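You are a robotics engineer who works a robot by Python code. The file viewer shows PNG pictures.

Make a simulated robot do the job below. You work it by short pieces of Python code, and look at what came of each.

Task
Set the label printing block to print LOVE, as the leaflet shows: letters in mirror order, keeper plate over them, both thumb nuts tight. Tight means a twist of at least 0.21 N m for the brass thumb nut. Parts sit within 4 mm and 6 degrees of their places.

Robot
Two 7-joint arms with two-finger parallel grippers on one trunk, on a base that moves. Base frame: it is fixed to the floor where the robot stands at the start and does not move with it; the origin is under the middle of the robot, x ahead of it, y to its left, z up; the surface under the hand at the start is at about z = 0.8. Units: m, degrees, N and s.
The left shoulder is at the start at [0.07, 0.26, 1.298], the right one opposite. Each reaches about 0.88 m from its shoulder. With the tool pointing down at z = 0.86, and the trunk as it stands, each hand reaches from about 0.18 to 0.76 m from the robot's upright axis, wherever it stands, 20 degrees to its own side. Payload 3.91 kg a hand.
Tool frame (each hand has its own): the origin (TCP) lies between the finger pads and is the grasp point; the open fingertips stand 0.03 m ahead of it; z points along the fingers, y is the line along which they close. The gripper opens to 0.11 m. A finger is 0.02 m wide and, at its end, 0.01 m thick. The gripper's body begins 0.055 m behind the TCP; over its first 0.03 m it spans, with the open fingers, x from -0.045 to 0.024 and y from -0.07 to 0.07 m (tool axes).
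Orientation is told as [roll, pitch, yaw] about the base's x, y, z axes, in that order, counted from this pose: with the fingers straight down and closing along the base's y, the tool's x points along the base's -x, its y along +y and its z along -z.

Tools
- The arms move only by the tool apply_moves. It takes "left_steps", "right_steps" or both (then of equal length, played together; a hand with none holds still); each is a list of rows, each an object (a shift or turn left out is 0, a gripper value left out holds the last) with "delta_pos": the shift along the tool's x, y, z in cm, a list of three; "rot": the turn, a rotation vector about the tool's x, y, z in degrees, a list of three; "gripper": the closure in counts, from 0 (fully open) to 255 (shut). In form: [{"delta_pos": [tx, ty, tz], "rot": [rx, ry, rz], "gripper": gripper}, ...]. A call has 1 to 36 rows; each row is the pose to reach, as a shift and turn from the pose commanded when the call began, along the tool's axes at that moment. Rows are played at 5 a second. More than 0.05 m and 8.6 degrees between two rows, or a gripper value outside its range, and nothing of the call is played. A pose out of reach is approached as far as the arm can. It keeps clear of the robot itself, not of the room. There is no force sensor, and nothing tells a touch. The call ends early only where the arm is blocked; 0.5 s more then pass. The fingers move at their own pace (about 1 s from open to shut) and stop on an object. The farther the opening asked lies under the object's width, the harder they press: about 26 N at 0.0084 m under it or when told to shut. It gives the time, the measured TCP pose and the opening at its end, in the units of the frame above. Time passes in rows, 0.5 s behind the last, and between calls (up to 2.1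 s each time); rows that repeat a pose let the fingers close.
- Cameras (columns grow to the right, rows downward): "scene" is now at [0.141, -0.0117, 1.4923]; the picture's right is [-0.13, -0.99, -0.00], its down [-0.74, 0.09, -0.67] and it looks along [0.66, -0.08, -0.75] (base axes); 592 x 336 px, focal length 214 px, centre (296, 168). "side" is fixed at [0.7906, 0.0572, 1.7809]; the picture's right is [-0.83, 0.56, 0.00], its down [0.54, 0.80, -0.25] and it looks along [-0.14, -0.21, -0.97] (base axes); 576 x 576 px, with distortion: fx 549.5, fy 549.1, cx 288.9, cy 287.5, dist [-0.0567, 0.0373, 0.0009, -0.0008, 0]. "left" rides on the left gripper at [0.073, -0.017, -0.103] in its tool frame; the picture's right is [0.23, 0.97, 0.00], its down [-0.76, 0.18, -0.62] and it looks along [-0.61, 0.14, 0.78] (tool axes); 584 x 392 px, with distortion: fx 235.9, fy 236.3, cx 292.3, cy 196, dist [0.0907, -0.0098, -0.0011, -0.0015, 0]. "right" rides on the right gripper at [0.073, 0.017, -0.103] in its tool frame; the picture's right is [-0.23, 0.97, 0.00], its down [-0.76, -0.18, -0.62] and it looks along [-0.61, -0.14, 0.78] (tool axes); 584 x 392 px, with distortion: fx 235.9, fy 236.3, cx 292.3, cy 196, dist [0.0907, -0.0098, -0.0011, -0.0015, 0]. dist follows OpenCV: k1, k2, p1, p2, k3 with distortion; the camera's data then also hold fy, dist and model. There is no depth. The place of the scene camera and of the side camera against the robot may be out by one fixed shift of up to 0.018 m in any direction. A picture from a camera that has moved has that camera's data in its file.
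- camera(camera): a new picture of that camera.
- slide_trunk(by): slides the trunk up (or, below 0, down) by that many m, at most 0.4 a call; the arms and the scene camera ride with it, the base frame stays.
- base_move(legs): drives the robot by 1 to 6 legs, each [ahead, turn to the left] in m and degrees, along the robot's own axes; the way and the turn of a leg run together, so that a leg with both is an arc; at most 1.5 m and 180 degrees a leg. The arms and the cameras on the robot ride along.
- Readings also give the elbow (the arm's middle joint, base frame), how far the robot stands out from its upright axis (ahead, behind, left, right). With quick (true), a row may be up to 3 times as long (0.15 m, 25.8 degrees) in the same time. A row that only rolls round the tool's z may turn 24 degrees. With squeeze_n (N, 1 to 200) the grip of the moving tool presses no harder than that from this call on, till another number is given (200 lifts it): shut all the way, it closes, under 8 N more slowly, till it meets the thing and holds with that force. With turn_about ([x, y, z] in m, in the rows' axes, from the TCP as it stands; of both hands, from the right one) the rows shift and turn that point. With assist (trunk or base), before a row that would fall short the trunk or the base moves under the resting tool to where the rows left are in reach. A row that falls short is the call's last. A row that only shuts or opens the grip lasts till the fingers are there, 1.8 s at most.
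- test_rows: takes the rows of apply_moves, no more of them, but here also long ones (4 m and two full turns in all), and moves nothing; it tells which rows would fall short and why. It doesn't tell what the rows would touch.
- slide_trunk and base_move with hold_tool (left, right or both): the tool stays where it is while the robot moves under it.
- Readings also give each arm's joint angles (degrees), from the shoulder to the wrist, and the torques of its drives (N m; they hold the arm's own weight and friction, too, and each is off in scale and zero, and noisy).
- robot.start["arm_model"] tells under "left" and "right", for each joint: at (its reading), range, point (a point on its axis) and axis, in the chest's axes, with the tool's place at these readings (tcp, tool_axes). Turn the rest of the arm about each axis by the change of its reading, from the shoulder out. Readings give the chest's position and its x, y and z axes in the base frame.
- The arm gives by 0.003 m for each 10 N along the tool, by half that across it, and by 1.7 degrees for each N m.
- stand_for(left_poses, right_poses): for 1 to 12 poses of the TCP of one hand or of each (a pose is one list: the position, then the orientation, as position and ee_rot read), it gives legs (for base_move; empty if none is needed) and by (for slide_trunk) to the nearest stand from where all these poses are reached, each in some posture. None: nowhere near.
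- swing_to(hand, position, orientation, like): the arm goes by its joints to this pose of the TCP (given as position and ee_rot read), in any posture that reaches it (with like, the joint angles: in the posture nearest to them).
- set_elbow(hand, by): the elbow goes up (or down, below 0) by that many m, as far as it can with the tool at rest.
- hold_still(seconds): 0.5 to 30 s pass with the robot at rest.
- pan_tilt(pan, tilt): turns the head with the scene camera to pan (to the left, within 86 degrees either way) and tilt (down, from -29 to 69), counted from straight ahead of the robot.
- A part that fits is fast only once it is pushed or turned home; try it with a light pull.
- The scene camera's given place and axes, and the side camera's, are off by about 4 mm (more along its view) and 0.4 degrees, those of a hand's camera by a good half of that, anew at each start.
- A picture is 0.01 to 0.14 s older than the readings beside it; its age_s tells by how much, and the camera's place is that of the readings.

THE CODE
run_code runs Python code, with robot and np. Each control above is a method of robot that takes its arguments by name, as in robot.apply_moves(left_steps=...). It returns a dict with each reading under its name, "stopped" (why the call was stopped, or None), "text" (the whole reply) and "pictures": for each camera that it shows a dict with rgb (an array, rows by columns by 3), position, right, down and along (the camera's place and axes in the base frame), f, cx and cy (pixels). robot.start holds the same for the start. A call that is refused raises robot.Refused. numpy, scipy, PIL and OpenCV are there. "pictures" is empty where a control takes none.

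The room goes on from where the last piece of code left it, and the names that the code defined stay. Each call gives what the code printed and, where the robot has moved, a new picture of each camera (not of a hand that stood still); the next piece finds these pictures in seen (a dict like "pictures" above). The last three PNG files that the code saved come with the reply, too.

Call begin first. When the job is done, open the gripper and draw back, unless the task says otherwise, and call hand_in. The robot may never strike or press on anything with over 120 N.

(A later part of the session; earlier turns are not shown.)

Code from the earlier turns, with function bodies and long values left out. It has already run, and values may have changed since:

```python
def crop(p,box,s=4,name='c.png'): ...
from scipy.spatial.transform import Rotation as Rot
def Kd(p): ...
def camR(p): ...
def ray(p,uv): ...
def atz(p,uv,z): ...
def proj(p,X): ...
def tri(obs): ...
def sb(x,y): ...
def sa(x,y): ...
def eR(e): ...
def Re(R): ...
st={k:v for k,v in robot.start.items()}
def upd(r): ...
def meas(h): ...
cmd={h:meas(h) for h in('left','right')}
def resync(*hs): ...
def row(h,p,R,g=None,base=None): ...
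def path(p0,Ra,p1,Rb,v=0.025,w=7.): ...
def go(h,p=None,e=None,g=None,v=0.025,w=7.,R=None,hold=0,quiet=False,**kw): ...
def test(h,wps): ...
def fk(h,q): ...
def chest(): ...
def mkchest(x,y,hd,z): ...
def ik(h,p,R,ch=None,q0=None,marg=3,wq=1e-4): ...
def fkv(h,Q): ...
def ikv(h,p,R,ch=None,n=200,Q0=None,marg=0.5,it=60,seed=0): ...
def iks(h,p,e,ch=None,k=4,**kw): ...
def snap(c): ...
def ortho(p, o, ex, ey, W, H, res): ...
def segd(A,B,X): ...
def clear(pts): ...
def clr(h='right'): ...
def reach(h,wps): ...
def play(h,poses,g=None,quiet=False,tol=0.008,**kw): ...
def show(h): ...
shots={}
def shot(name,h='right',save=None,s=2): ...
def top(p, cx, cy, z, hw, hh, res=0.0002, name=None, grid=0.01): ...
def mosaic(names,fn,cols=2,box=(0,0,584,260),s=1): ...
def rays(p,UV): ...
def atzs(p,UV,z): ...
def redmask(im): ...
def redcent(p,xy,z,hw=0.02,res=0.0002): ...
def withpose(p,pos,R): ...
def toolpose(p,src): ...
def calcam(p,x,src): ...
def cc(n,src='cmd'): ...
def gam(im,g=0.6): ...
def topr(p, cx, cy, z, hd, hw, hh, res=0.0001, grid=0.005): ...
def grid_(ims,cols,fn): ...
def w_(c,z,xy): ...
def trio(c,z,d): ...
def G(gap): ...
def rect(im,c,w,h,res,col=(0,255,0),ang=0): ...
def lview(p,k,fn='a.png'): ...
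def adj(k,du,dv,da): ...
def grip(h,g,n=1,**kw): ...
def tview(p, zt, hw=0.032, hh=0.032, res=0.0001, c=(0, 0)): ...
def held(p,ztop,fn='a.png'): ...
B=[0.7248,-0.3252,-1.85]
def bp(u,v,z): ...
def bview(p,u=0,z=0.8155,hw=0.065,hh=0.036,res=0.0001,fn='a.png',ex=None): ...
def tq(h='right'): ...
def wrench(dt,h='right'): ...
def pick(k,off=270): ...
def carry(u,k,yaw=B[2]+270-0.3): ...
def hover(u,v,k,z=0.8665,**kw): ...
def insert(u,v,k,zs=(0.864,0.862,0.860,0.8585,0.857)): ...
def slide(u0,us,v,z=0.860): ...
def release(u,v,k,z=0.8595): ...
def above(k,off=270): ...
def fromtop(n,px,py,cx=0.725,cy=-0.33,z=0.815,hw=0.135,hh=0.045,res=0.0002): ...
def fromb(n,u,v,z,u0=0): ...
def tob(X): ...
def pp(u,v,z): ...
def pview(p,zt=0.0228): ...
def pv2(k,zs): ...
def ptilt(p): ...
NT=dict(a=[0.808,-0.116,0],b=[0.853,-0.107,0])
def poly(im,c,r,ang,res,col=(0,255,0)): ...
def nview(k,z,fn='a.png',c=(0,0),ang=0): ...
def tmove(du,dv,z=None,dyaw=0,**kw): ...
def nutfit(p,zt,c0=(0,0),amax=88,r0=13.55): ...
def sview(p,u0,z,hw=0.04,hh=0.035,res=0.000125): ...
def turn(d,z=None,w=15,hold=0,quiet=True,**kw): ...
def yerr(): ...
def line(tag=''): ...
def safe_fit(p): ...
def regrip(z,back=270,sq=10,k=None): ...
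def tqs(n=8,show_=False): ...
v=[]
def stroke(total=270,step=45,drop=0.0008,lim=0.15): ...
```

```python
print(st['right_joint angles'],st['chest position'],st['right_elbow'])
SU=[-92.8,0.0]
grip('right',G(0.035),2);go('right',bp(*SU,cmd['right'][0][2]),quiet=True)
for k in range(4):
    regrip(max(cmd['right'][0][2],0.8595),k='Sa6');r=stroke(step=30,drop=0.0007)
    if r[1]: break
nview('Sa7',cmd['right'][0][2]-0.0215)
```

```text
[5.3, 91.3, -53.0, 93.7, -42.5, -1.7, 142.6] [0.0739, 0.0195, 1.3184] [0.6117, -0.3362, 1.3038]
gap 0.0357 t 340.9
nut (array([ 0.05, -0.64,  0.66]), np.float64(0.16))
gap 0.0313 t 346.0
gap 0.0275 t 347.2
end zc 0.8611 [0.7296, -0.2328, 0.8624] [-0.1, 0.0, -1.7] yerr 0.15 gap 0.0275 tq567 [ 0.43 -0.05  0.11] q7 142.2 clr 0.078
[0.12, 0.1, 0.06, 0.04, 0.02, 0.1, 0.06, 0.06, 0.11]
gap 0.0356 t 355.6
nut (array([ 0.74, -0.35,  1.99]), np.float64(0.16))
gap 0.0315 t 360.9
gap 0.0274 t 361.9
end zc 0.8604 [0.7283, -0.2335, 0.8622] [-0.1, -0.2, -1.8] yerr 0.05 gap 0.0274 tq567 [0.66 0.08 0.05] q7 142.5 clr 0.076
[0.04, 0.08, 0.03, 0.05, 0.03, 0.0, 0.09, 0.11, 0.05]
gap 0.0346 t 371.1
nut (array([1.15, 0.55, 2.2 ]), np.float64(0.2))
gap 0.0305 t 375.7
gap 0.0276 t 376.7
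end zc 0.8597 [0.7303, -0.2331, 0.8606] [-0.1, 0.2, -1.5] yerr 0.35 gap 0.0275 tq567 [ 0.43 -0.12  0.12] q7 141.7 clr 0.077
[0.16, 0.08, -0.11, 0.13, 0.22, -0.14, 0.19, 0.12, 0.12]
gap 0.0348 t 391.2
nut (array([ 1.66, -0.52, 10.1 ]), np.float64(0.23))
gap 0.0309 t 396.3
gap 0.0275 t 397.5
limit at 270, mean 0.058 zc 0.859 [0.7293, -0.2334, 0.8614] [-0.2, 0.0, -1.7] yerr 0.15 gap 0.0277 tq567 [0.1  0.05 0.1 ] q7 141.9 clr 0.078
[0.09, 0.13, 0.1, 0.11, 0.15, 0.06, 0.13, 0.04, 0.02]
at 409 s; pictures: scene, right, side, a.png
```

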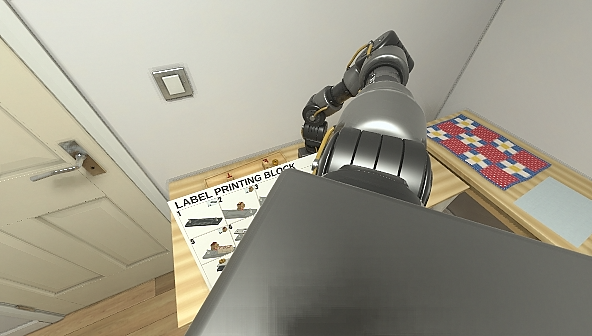

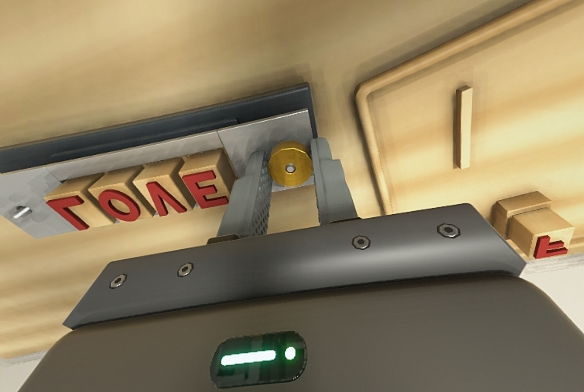

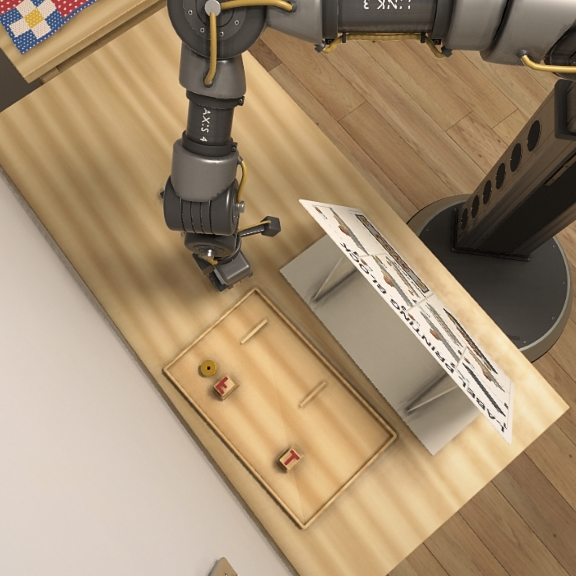

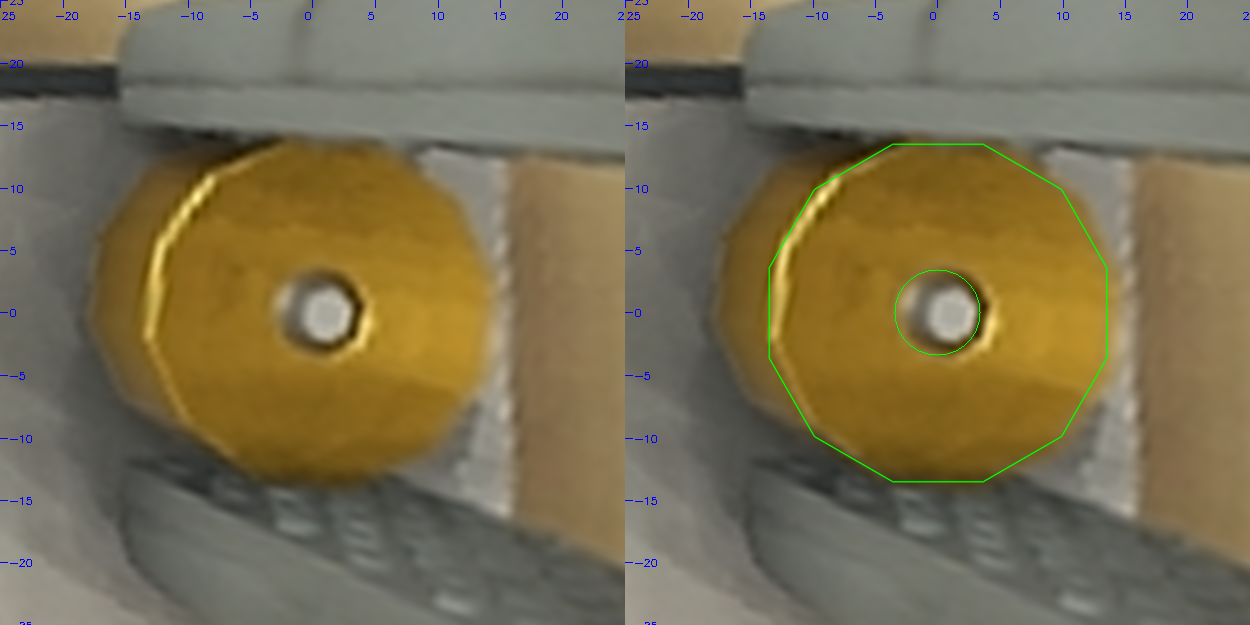

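```python
def nutfit2(p,amax=62,c0=(0.5,0)):
    try: return nutfit(p,0.0215,c0=c0,amax=amax)
    except Exception as e: return None
grip('right',G(0.035),2);go('right',bp(*SU,0.8595),quiet=True)
turn(135,w=20);turn(135,w=20,hold=2)
f=safe_fit(shot('Sa8'));print(f);nview('Sa8',0.8595-0.0215,'b.png')
tmove(0,f[0][1],None,f[0][2],hold=2);print(safe_fit(shot('Sa8')))
z7=tqs(12,True)[6];print('zero',z7)
grip('right',G(0.0305));grip('right',255,4,squeeze_n=200);print(nutfit2(shot('Sa9')),tqs(4)[6])
for i in range(6):
    turn(-4,hold=1);v=tq()[6];m=tqs(5)[6];print(-4*(i+1),v,round(m-z7,3),'yerr %.2f'%yerr(),st['right_finger_gap'],nutfit2(shot('Sa9')))
    if m-z7>0.33: break
nview('Sa9',0.8595-0.0215)
```

```text
gap 0.0357 t 412.7
(array([ 1.35, -0.61, -5.76]), np.float64(0.22))
right t 418.0 p [0.7283, -0.2337, 0.8612] e [0.1, -0.3, -97.6] gap 0.0353 q [  -4   91  -44   93  -42   -2 -122] clr 0.077 err mm [ 1.1 -1.3  1.7] deg [-0.31 -0.06  0.01]
(array([ 1.28,  0.11, -0.08]), np.float64(0.19))
[-0.02  0.06 -0.04  0.07  0.06  0.03 -0.05 -0.01  0.09  0.05  0.01  0.02] 421.6
zero 0.022500000000000003
gap 0.0315 t 422.2
gap 0.0272 t 423.4
(array([1.48, 0.04, 0.03]), np.float64(0.09)) 0.01
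-4 0.26 0.094 yerr 0.31 0.0272 (array([1.41, 0.04, 2.22]), np.float64(0.08))
-8 0.32 0.138 yerr 0.21 0.0268 (array([0.47, 0.1 , 6.08]), np.float64(0.08))
-12 0.11 0.072 yerr 0.31 0.0266 (array([ 1.06,  0.06, 10.4 ]), np.float64(0.06))
-16 0.09 -0.038 yerr 0.41 0.0263 (array([ 0.69,  0.05, 13.7 ]), np.float64(0.06))
-20 0.0 -0.008 yerr 0.31 0.0256 (array([  0.97,  -0.02, -10.55]), np.float64(0.1))
-24 0.13 -0.008 yerr 0.31 0.025 (array([ 0.48, -0.06, -7.35]), np.float64(0.14))
at 437 s; pictures: scene, right, side, b.png, a.png
```

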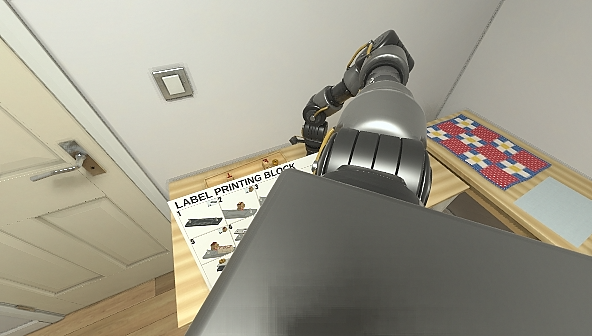

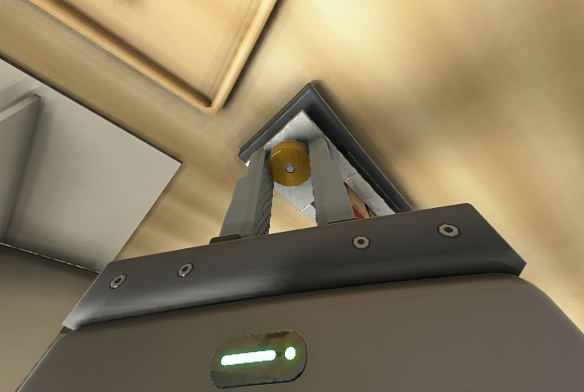

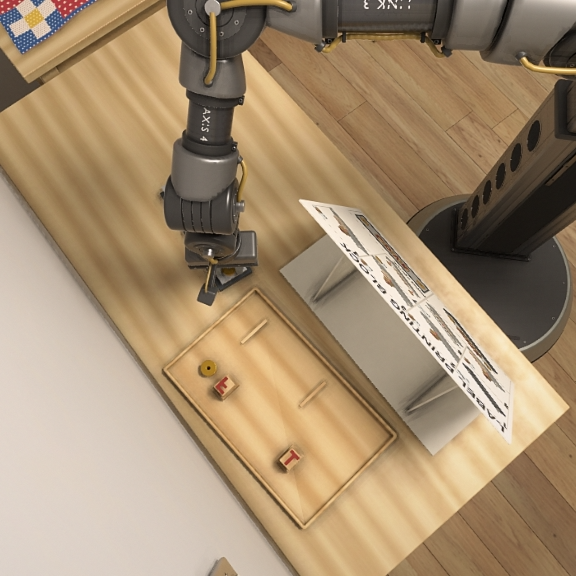

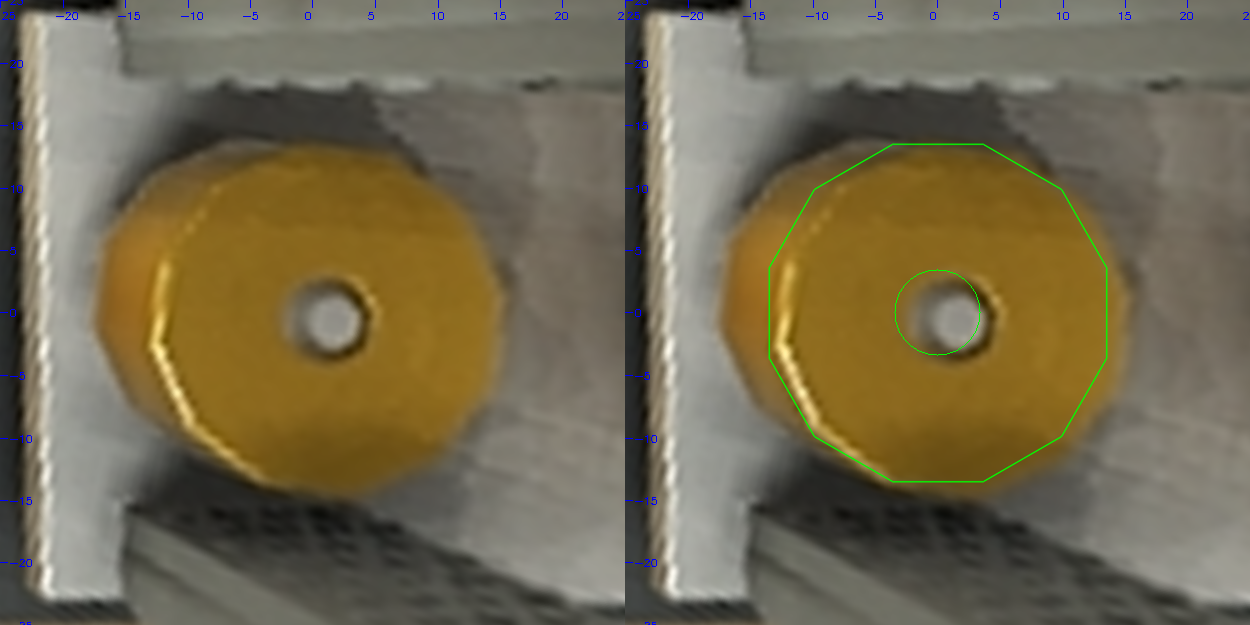

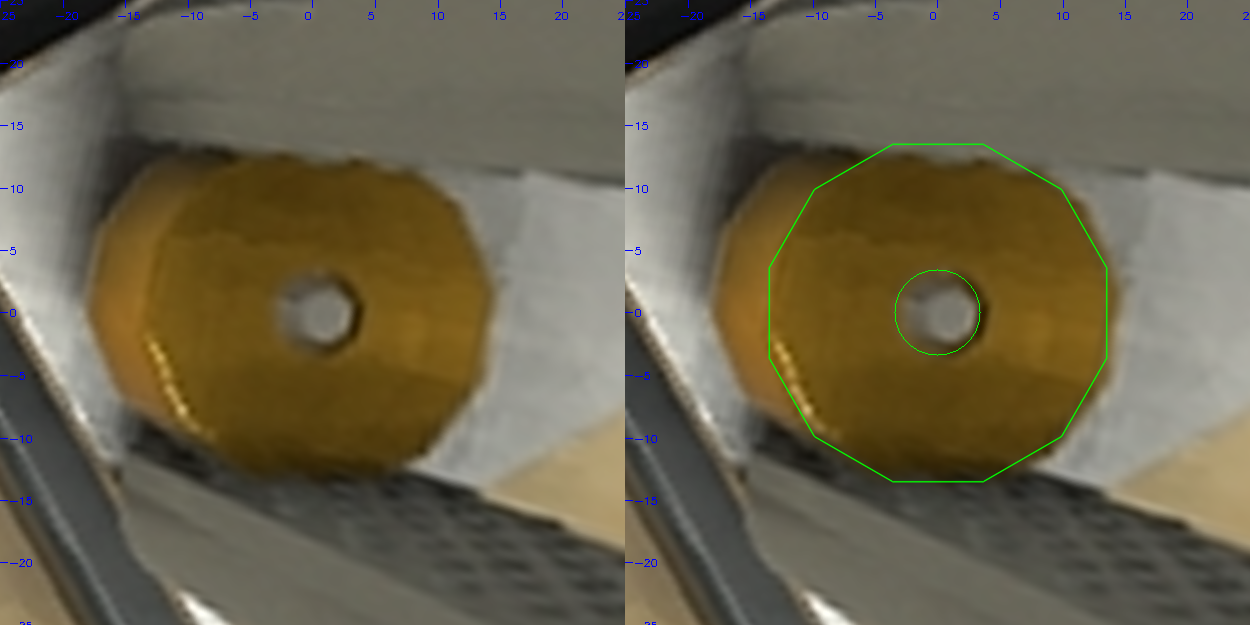

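```python
def cyaw(): return Re(cmd['right'][1])[2]
def realign(y0=268,k='Sr',z=None):
    if st['right_finger_gap']<0.034: grip('right',G(0.035),2)
    f=safe_fit(shot(k));a=cyaw()+f[0][2]
    d=f[0][2]+30*np.round((((y0-a+180)%360)-180)/30)
    turn(d,w=20,hold=2,z=z);f=safe_fit(shot(k));a=cyaw()+f[0][2]
    print('nut angle mod 30: %.2f'%(a%30),f,st['right_position']);return f
def twist(d,n=1,sq=200):
    upd(robot.apply_moves(right_steps=[{'gripper':G(0.0305)}]));upd(robot.apply_moves(right_steps=[{'gripper':255}]*3,squeeze_n=sq))
    g0=st['right_finger_gap'];t=st['time_s'];turn(-d,w=d/n+0.01);v=[float(tq()[6])];ye=yerr();dt=st['time_s']-t
    for i in range(3): upd(robot.apply_moves(right_steps=[{}]));v.append(float(tq()[6]))
    print(' twist',d,'dt %.1f'%dt,'tq',v,'yerr %.2f'%ye,'gap',g0,st['right_finger_gap'],nutfit2(shot('St')))
for i in range(4):
    realign();twist(7)
realign();
```

```text
gap 0.0349 t 440.4
nut angle mod 30: 21.75 (array([1.93, 0.33, 0.68]), np.float64(0.21)) [0.7272, -0.2328, 0.8613]
 twist 7 dt 0.6 tq [0.21, 0.16, 0.03, 0.07] yerr 0.23 gap 0.027 0.027 (array([0.12, 0.13, 7.56]), np.float64(0.08))
gap 0.0346 t 445.7
nut angle mod 30: 20.77 (array([ 0.8 , -0.62,  0.54]), np.float64(0.22)) [0.7289, -0.2347, 0.8602]
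 twist 7 dt 0.8 tq [0.16, 0.01, 0.13, -0.1] yerr 0.37 gap 0.027 0.0269 (array([ 0.99, -0.01,  6.57]), np.float64(0.08))
gap 0.0348 t 451.4
nut angle mod 30: 21.09 (array([ 0.69, -0.51,  0.29]), np.float64(0.21)) [0.7293, -0.2331, 0.86]
 twist 7 dt 0.7 tq [0.18, 0.24, 0.03, 0.0] yerr 0.50 gap 0.027 0.027 (array([ 1.06, -0.04,  5.75]), np.float64(0.07))
gap 0.0349 t 457.0
nut angle mod 30: 20.04 (array([ 0.99, -0.76,  0.25]), np.float64(0.28)) [0.7291, -0.2347, 0.8602]
 twist 7 dt 0.8 tq [0.07, 0.05, -0.15, -0.09] yerr 0.11 gap 0.0269 0.0268 (array([0.76, 0.02, 5.68]), np.float64(0.09))
gap 0.035 t 464.0
nut angle mod 30: 18.83 (array([ 1.97, -0.72, -0.21]), np.float64(0.23)) [0.7297, -0.233, 0.8606]
at 465 s; pictures: scene, right, side
```

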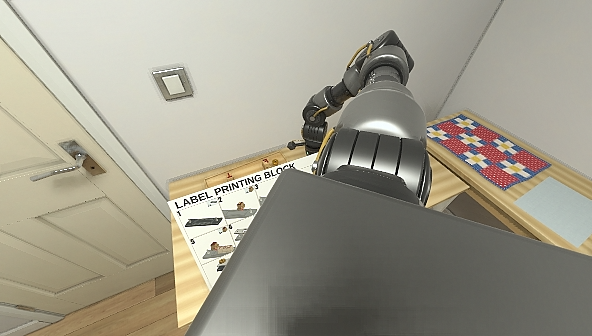

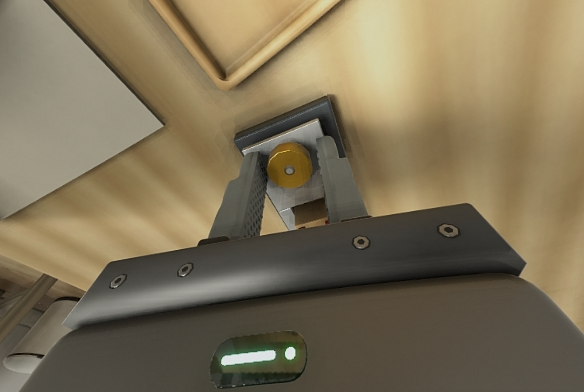

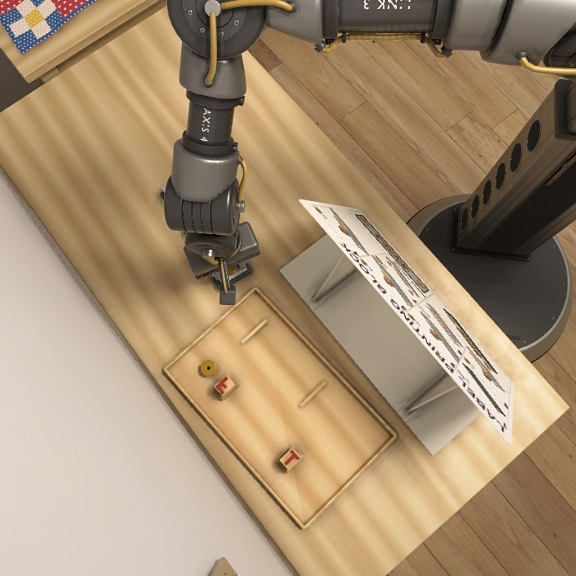

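```python
p0=cmd['right'][0].copy()
go('right',np.r_[p0[:2],0.863],hold=2,quiet=True)
grip('right',G(0.0305));grip('right',255,4,squeeze_n=10)
t0=tqs(6);print(st['right_position'],nutfit2(shot('Sm')))
for z in (0.8615,0.860,0.8585,0.857,0.8555):
    go('right',np.r_[p0[:2],z],hold=1,quiet=True);m=tqs(3);print(z,st['right_position'],wrench(m-t0).round(1),st['right_finger_gap'],nutfit2(shot('Sm')))
    if st['right_position'][2]<0.8615: break
go('right',np.r_[p0[:2],0.861],hold=1,quiet=True);grip('right',G(0.035),2,squeeze_n=200)
```

```text
gap 0.0309 t 466.0
gap 0.0277 t 467.2
[0.7284, -0.2337, 0.8641] (array([-2.49,  0.67,  0.76]), np.float64(0.07))
0.8615 [0.7284, -0.2337, 0.8641] [ 0.2 -0.3  3.4] 0.0277 (array([-2.49,  0.68,  1.25]), np.float64(0.06))
0.86 [0.7284, -0.2336, 0.864] [-0.  -1.1  5. ] 0.0277 (array([-2.28,  0.65,  0.71]), np.float64(0.06))
0.8585 [0.7285, -0.233, 0.8632] [0.3 1.7 8.5] 0.0272 (array([-0.63,  0.37,  1.34]), np.float64(0.09))
0.857 [0.729, -0.2328, 0.8615] [0.2 1.3 7.7] 0.0276 (array([0.91, 0.14, 0.37]), np.float64(0.1))
0.8555 [0.7289, -0.2334, 0.8608] [2.3 3.5 7.9] 0.0279 (array([ 2.23, -0.11,  1.21]), np.float64(0.14))
gap 0.0345 t 477.9
at 478 s; pictures: scene, side
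```

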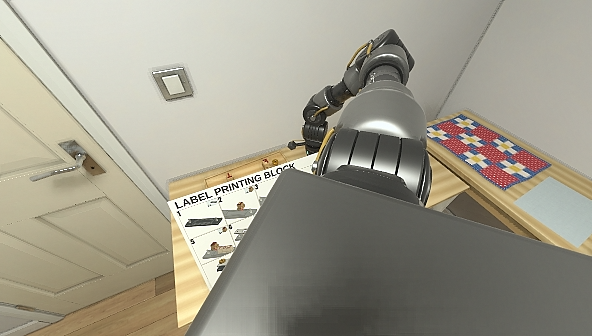

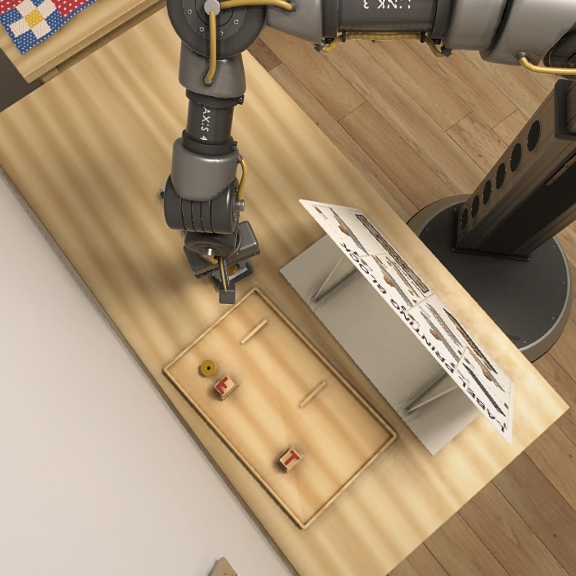

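```python
go('right',bp(*SU,0.8597),hold=1,quiet=True)
for i in range(3):
    realign();twist(12)
realign();
```

```text
nut angle mod 30: 19.92 (array([ 0.11, -0.18,  0.17]), np.float64(0.16)) [0.7282, -0.2331, 0.861]
 twist 12 dt 0.7 tq [0.12, 0.13, 0.07, 0.18] yerr 0.25 gap 0.0269 0.0267 (array([-0.07,  0.08, 11.65]), np.float64(0.08))
gap 0.0354 t 484.5
nut angle mod 30: 19.55 (array([ 0.53, -0.53, -0.29]), np.float64(0.18)) [0.7287, -0.2338, 0.8614]
 twist 12 dt 0.6 tq [0.17, 0.06, 0.13, 0.06] yerr 0.16 gap 0.0268 0.0263 (array([-0.21,  0.09, 12.03]), np.float64(0.07))
gap 0.0357 t 489.3
nut angle mod 30: 18.94 (array([ 0.86, -1.32,  0.59]), np.float64(0.27)) [0.7301, -0.2337, 0.8608]
 twist 12 dt 0.7 tq [0.11, 0.01, -0.03, 0.03] yerr 0.25 gap 0.027 0.0264 (array([-0.04,  0.09, 12.41]), np.float64(0.1))
gap 0.0354 t 494.4
nut angle mod 30: 19.21 (array([ 0.35, -0.07,  0.38]), np.float64(0.17)) [0.7295, -0.2338, 0.8611]
at 496 s; pictures: scene, side
```

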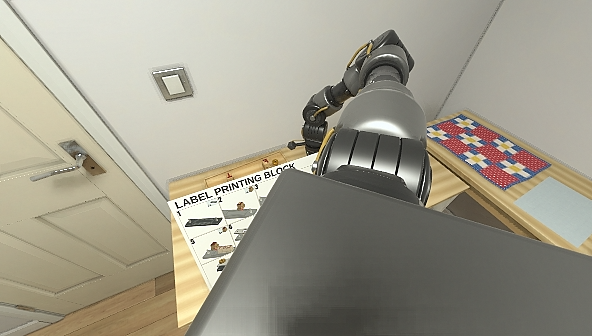

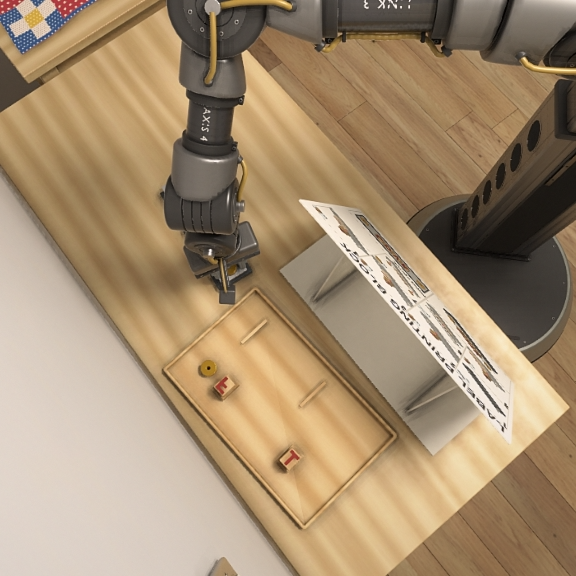

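```python
def windup(step=0.7,n=10,lead=0):
    if lead: turn(lead,hold=1)
    upd(robot.apply_moves(right_steps=[{'gripper':G(0.0305)}]));upd(robot.apply_moves(right_steps=[{'gripper':255}]*3,squeeze_n=200))
    out=[]
    for i in range(n):
        p,R=cmd['right'];R2=Rot.from_euler('z',-step,degrees=True).as_matrix()@R;t=st['time_s']
        upd(robot.apply_moves(right_steps=[row('right',p,R2)]));cmd['right']=(p,R2);out.append((float(tq()[6]),round(float(yerr()),2),round(st['time_s']-t,1)))
    print(out,st['right_finger_gap'],nutfit2(shot('St')));return out
windup();realign();windup(1.2,6);realign();
```

```text
[(0.19, 0.57, 0.5), (0.25, 0.67, 0.3), (0.2, 0.77, 0.3), (0.27, 0.47, 0.5), (0.14, 0.37, 0.4), (0.15, 0.17, 0.7), (0.29, 0.77, 0.3), (0.21, 0.77, 0.3), (0.14, 0.77, 0.3), (0.1, 0.77, 0.3)] 0.0272 (array([1.06, 0.06, 4.29]), np.float64(0.07))
gap 0.035 t 501.8
nut angle mod 30: 18.21 (array([ 1.36, -0.46,  0.57]), np.float64(0.19)) [0.7294, -0.2344, 0.8594]
[(0.04, 0.36, 0.6), (0.0, 0.66, 0.5), (0.07, 0.26, 0.7), (0.19, 0.56, 0.5), (0.05, 0.36, 0.6), (-0.03, 0.46, 0.5)] 0.027 (array([1.12, 0.01, 8.14]), np.float64(0.08))
gap 0.0349 t 509.2
nut angle mod 30: 21.08 (array([ 1.89, -1.18,  1.91]), np.float64(0.28)) [0.7313, -0.233, 0.8601]
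at 510 s; pictures: scene, side
```

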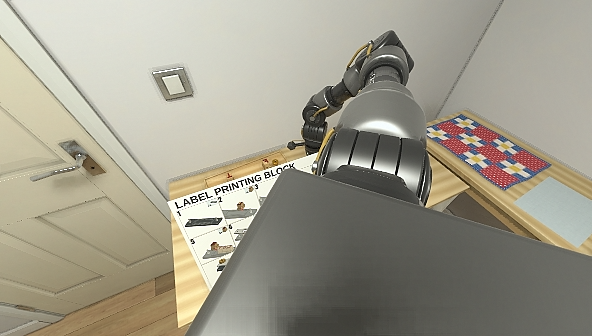

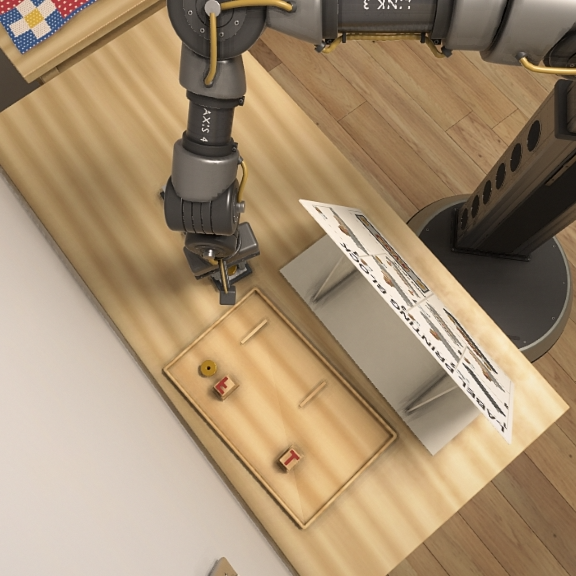

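```python
tmove(0,0,0.91,v=0.012,g=G(0.04),quiet=True)
go('right',bp(-30,0,0.92),(0,0,268),hold=2);p=shot('chk1');crop(p,(150,0,450,220),4,'a.png')
Sn=snap('side');Cn=snap('scene')
crop(Sn,(170,500,290,576),5,'b.png');crop(Cn,(130,50,220,120),6,'c.png')
for uv in [(152,71),(184,66),(193,94),(164,102)]: print(tri([(Sn,(222,558)),(Cn,uv)]))
```

```text
right t 513.0 p [0.7276, -0.2966, 0.921] e [0.1, -0.1, -91.7] gap 0.0397 q [  -6  105  -58   97  -26    9 -125] clr 0.106 err mm [ 1.8 -1.4  1. ] deg [-0.1 -0.1  0.3]
(array([0.8945, 0.1599, 1.2519]), [array([34.1, 36.4]), array([16.8, -2.6])])
(array([0.9038, 0.1192, 1.2494]), [array([0.6, 0.9]), array([ 0.4, -0. ])])
(array([0.9247, 0.1286, 1.1519]), [array([-0.5, -0.7]), array([-0.3,  0. ])])
(array([0.9162, 0.1732, 1.1478]), [array([29.5, 31.2]), array([14.9, -3.2])])
at 513 s; pictures: scene, right, side, a.png, b.png, c.png
```

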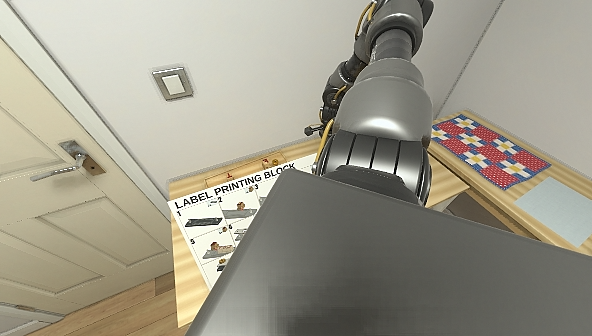

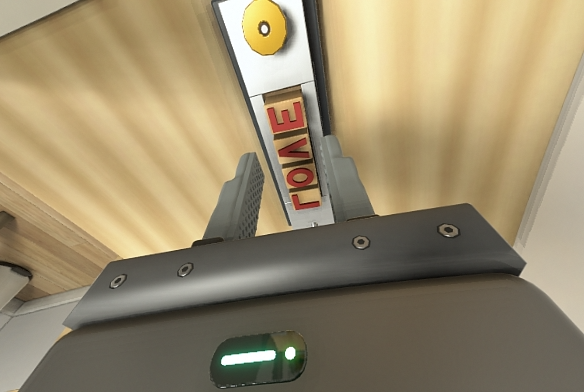

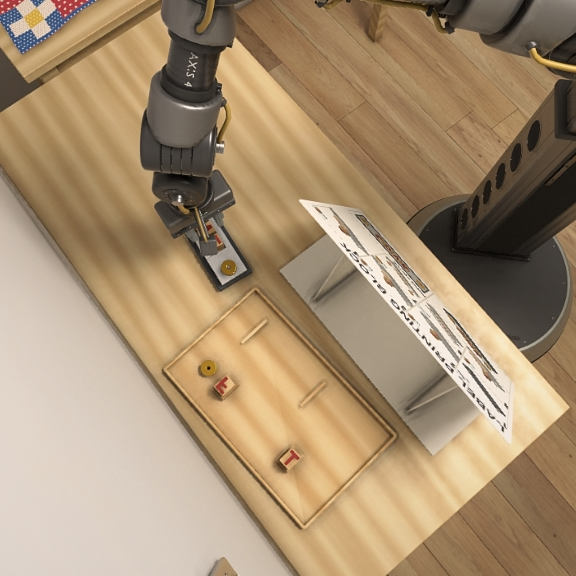

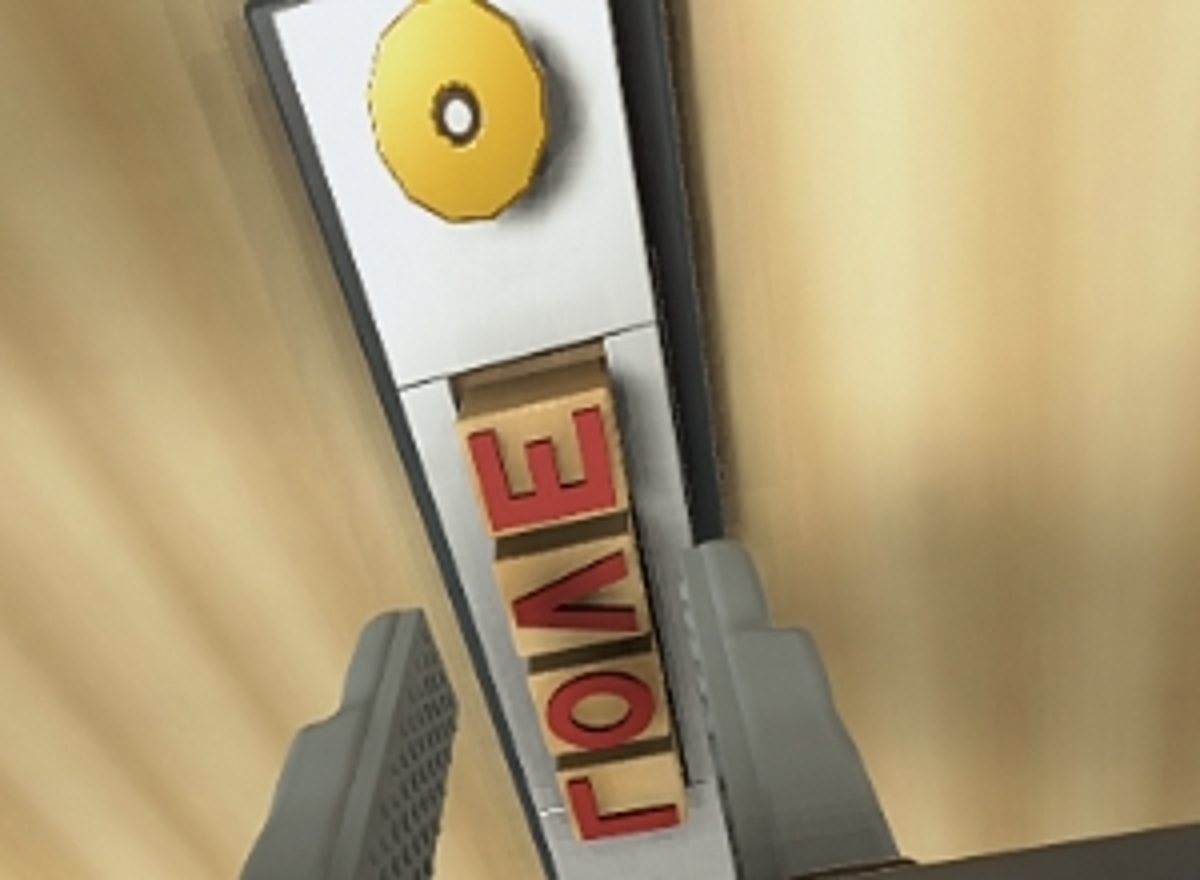

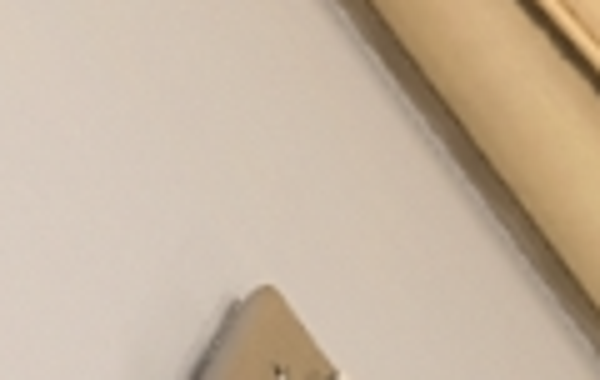

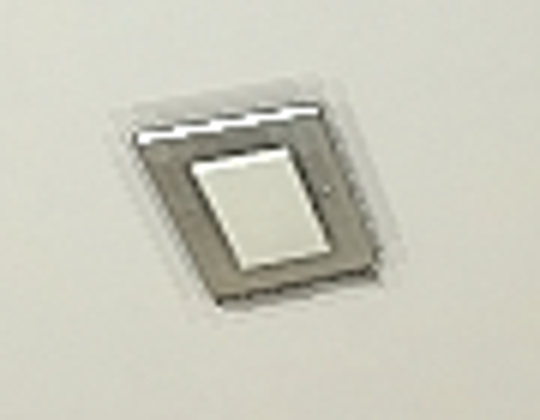

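```python
go('right',(0.77,-0.22,0.92),(0,0,265),v=0.02)
go('right',(0.81,-0.14,0.91),v=0.02)
go('right',(0.835,-0.115,0.89),v=0.015)
go('right',(*NT['b'][:2],0.875),v=0.006)
go('right',(*NT['b'][:2],0.853),v=0.008,hold=3)
nview('Nb0',0.8145);print(nutfit(shots['Nb0'],0.853-0.8145))
```

```text
right t 514.6 p [0.773, -0.2222, 0.9188] e [0.1, -0.2, -94.7] gap 0.0397 q [  -5   93  -31   90  -54    3 -127] clr 0.114 err mm [ 3.  -2.2 -1.2] deg [-0.21 -0.08  0.3 ]
right t 516.0 p [0.8113, -0.1409, 0.9104] e [0.0, -0.2, -94.7] gap 0.0397 q [  25   74  -32   75  -81  -12 -135] clr 0.102 err mm [ 1.3 -0.9  0.4] deg [-0.2   0.02  0.3 ]
right t 517.2 p [0.8346, -0.1165, 0.8911] e [0.0, -0.2, -94.7] gap 0.0397 q [  40   69  -48   65  -78  -12 -139] clr 0.082 err mm [-0.4 -1.5  1.1] deg [-0.2   0.02  0.3 ]
right t 518.6 p [0.8556, -0.1067, 0.8744] e [0.0, -0.2, -94.7] gap 0.0397 q [  44   65  -50   54  -77  -13 -146] clr 0.067 err mm [ 2.3  0.6 -0.6] deg [-0.2   0.02  0.3 ]
right t 519.8 p [0.8553, -0.1089, 0.8538] e [0.1, -0.2, -94.7] gap 0.0397 q [  43   63  -51   50  -74  -12 -148] clr 0.056 err mm [ 2.  -1.6  0.8] deg [-0.21 -0.08  0.3 ]
(array([-0.73, -0.7 ,  1.76]), np.float64(0.37))
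at 520 s; pictures: scene, right, side, a.png
```

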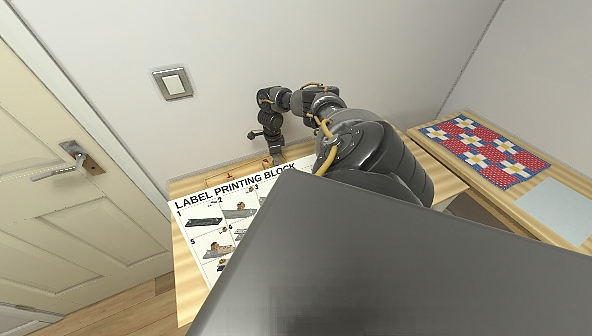

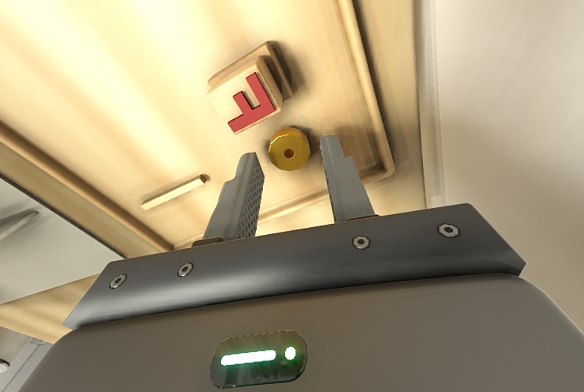

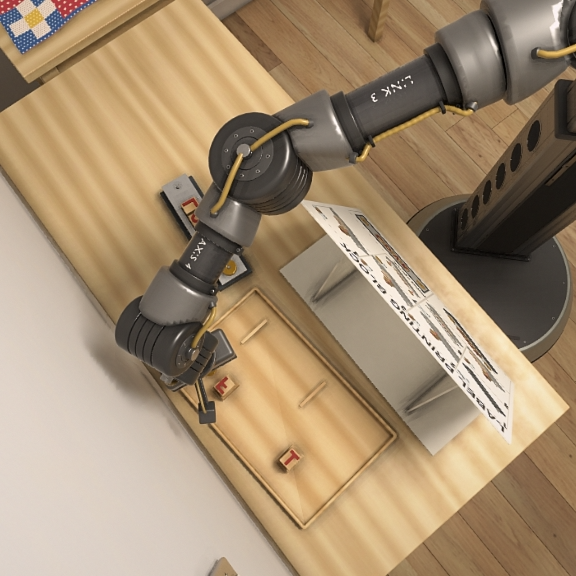

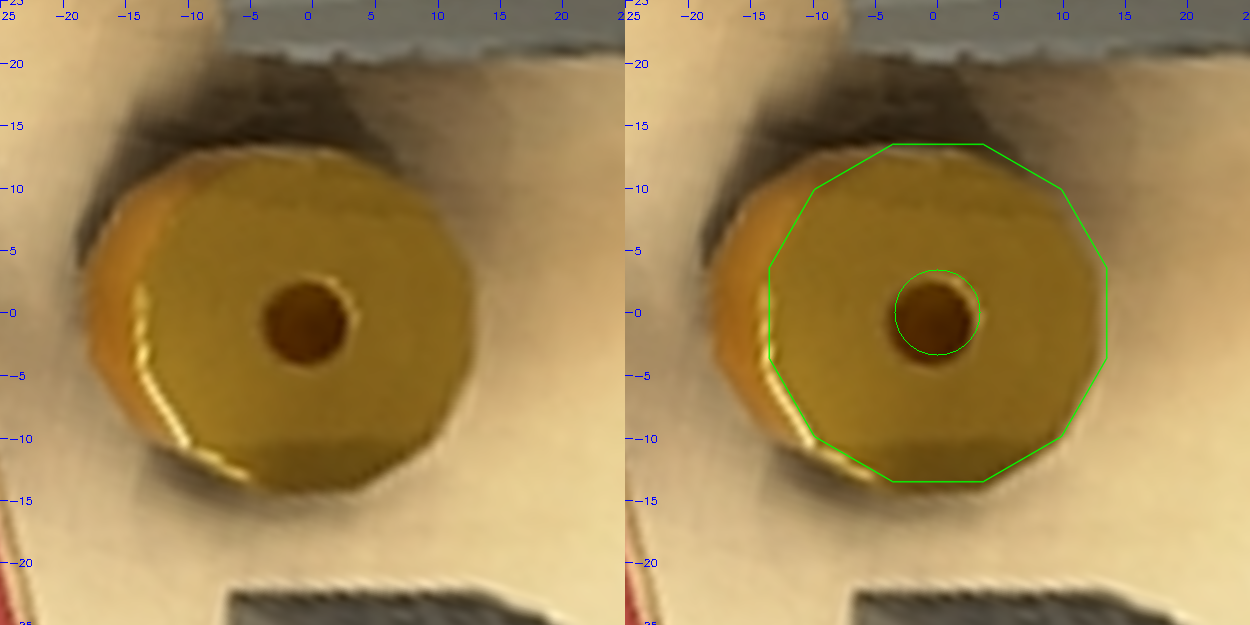

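```python
r=upd(robot.set_elbow(hand='right',by=0.06));show('right');print(st['right_elbow'])
tmove(0,0,0.85,hold=2);f=nutfit(shot('Nb1'),0.85-0.8145);print(f)
tmove(f[0][0]-0.2,f[0][1],0.847,1.0,quiet=True);tmove(0,0,0.836,v=0.005,hold=3);nview('Nb2',0.8145);print(nutfit(shots['Nb2'],0.0215))
```

```text
right t 521.5 p [0.8553, -0.1088, 0.8538] e [0.1, -0.2, -94.7] gap 0.0397 q [  71   66 -110   60  -54   11 -128] clr 0.113 err mm [ 2.  -1.5  0.8] deg [-0.21 -0.08  0.3 ]
[0.6758, -0.1965, 1.2465]
right t 522.1 p [0.8551, -0.1067, 0.8508] e [0.1, -0.2, -94.7] gap 0.0397 q [  71   66 -109   59  -54   11 -128] clr 0.112 err mm [1.8 0.6 0.8] deg [-0.21 -0.08  0.3 ]
(array([ 0.06, -1.02,  2.21]), np.float64(0.32))
right t 524.0 p [0.8534, -0.1081, 0.8368] e [0.1, -0.1, -94.0] gap 0.0397 q [  69   64 -110   57  -52   12 -129] clr 0.104 err mm [ 1.1 -1.   0.8] deg [-0.11 -0.09  0.  ]
(array([-0.22,  0.68,  1.49]), np.float64(0.55))
at 524 s; pictures: scene, right, side, a.png
```

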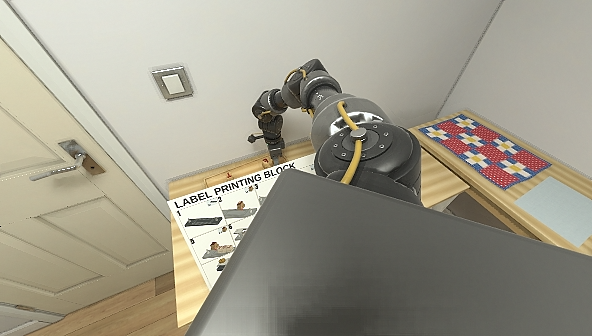

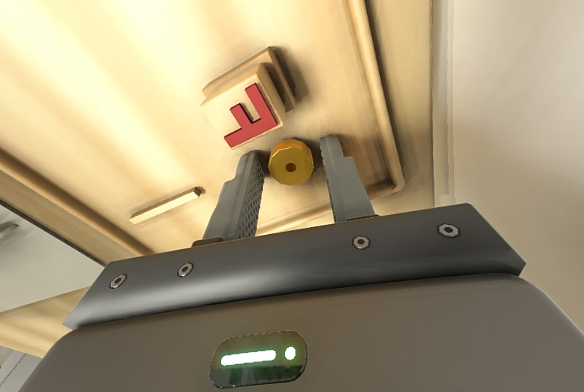

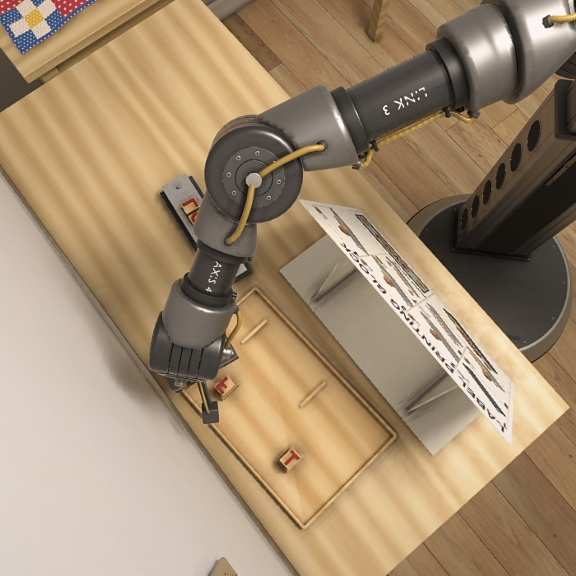

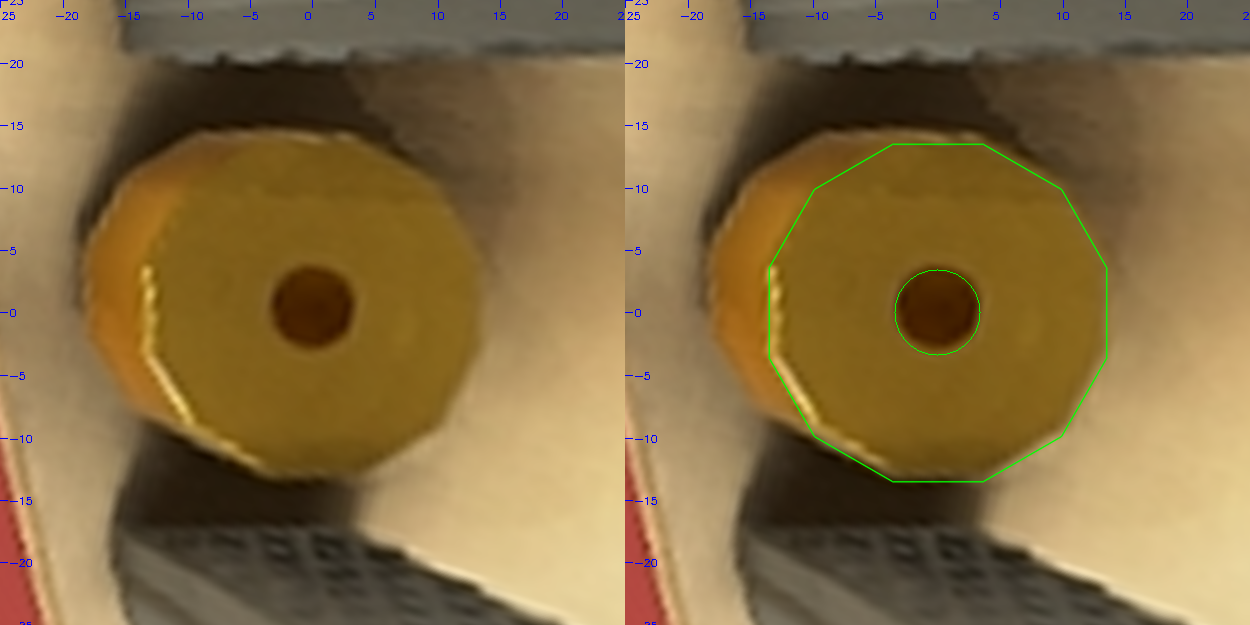

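```python
grip('right',G(0.031));grip('right',255,3,squeeze_n=20)
tmove(0,0,0.85,v=0.005,quiet=True);tmove(0,0,0.90,v=0.02,hold=1,quiet=True)
go('right',(0.78,-0.2,0.915),(0,0,230),w=8.4,quiet=True)
go('right',bp(30,0,0.915),(0,0,150),w=8.4,quiet=True)
go('right',bp(60,0,0.91),(0,0,B[2]+90),w=8.4,quiet=True)
go('right',bp(68,-0.3,0.888),v=0.01,hold=3)
p=shot('Sb0');nview(p,0.888-0.0215,'c.png')
grid_([sview(p,93,0.840),sview(p,93,0.8275)],2,'b.png')
go('right',bp(93.3,-0.3,0.885),v=0.008,quiet=True)
go('right',bp(93.3,-0.3,0.877),v=0.004,hold=3)
p=shot('Sb1');grid_([sview(p,93,0.840),sview(p,93,0.8275)],2,'a.png')
```

```text
gap 0.0308 t 524.8
gap 0.0262 t 526.0
right t 535.3 p [0.7244, -0.3942, 0.8895] e [0.0, 0.0, 88.5] gap 0.0262 q [  75  104 -124   80  -42   11   30] clr 0.173 err mm [ 2.1 -1.   1.5] deg [0.   0.   0.35]
right t 537.6 p [0.723, -0.4191, 0.8782] e [0.0, 0.0, 88.5] gap 0.0262 q [  75  102 -129   75  -37   16   29] clr 0.186 err mm [ 1.5 -0.7  1.2] deg [0.   0.   0.35]
at 538 s; pictures: scene, right, side, c.png, b.png, a.png
```

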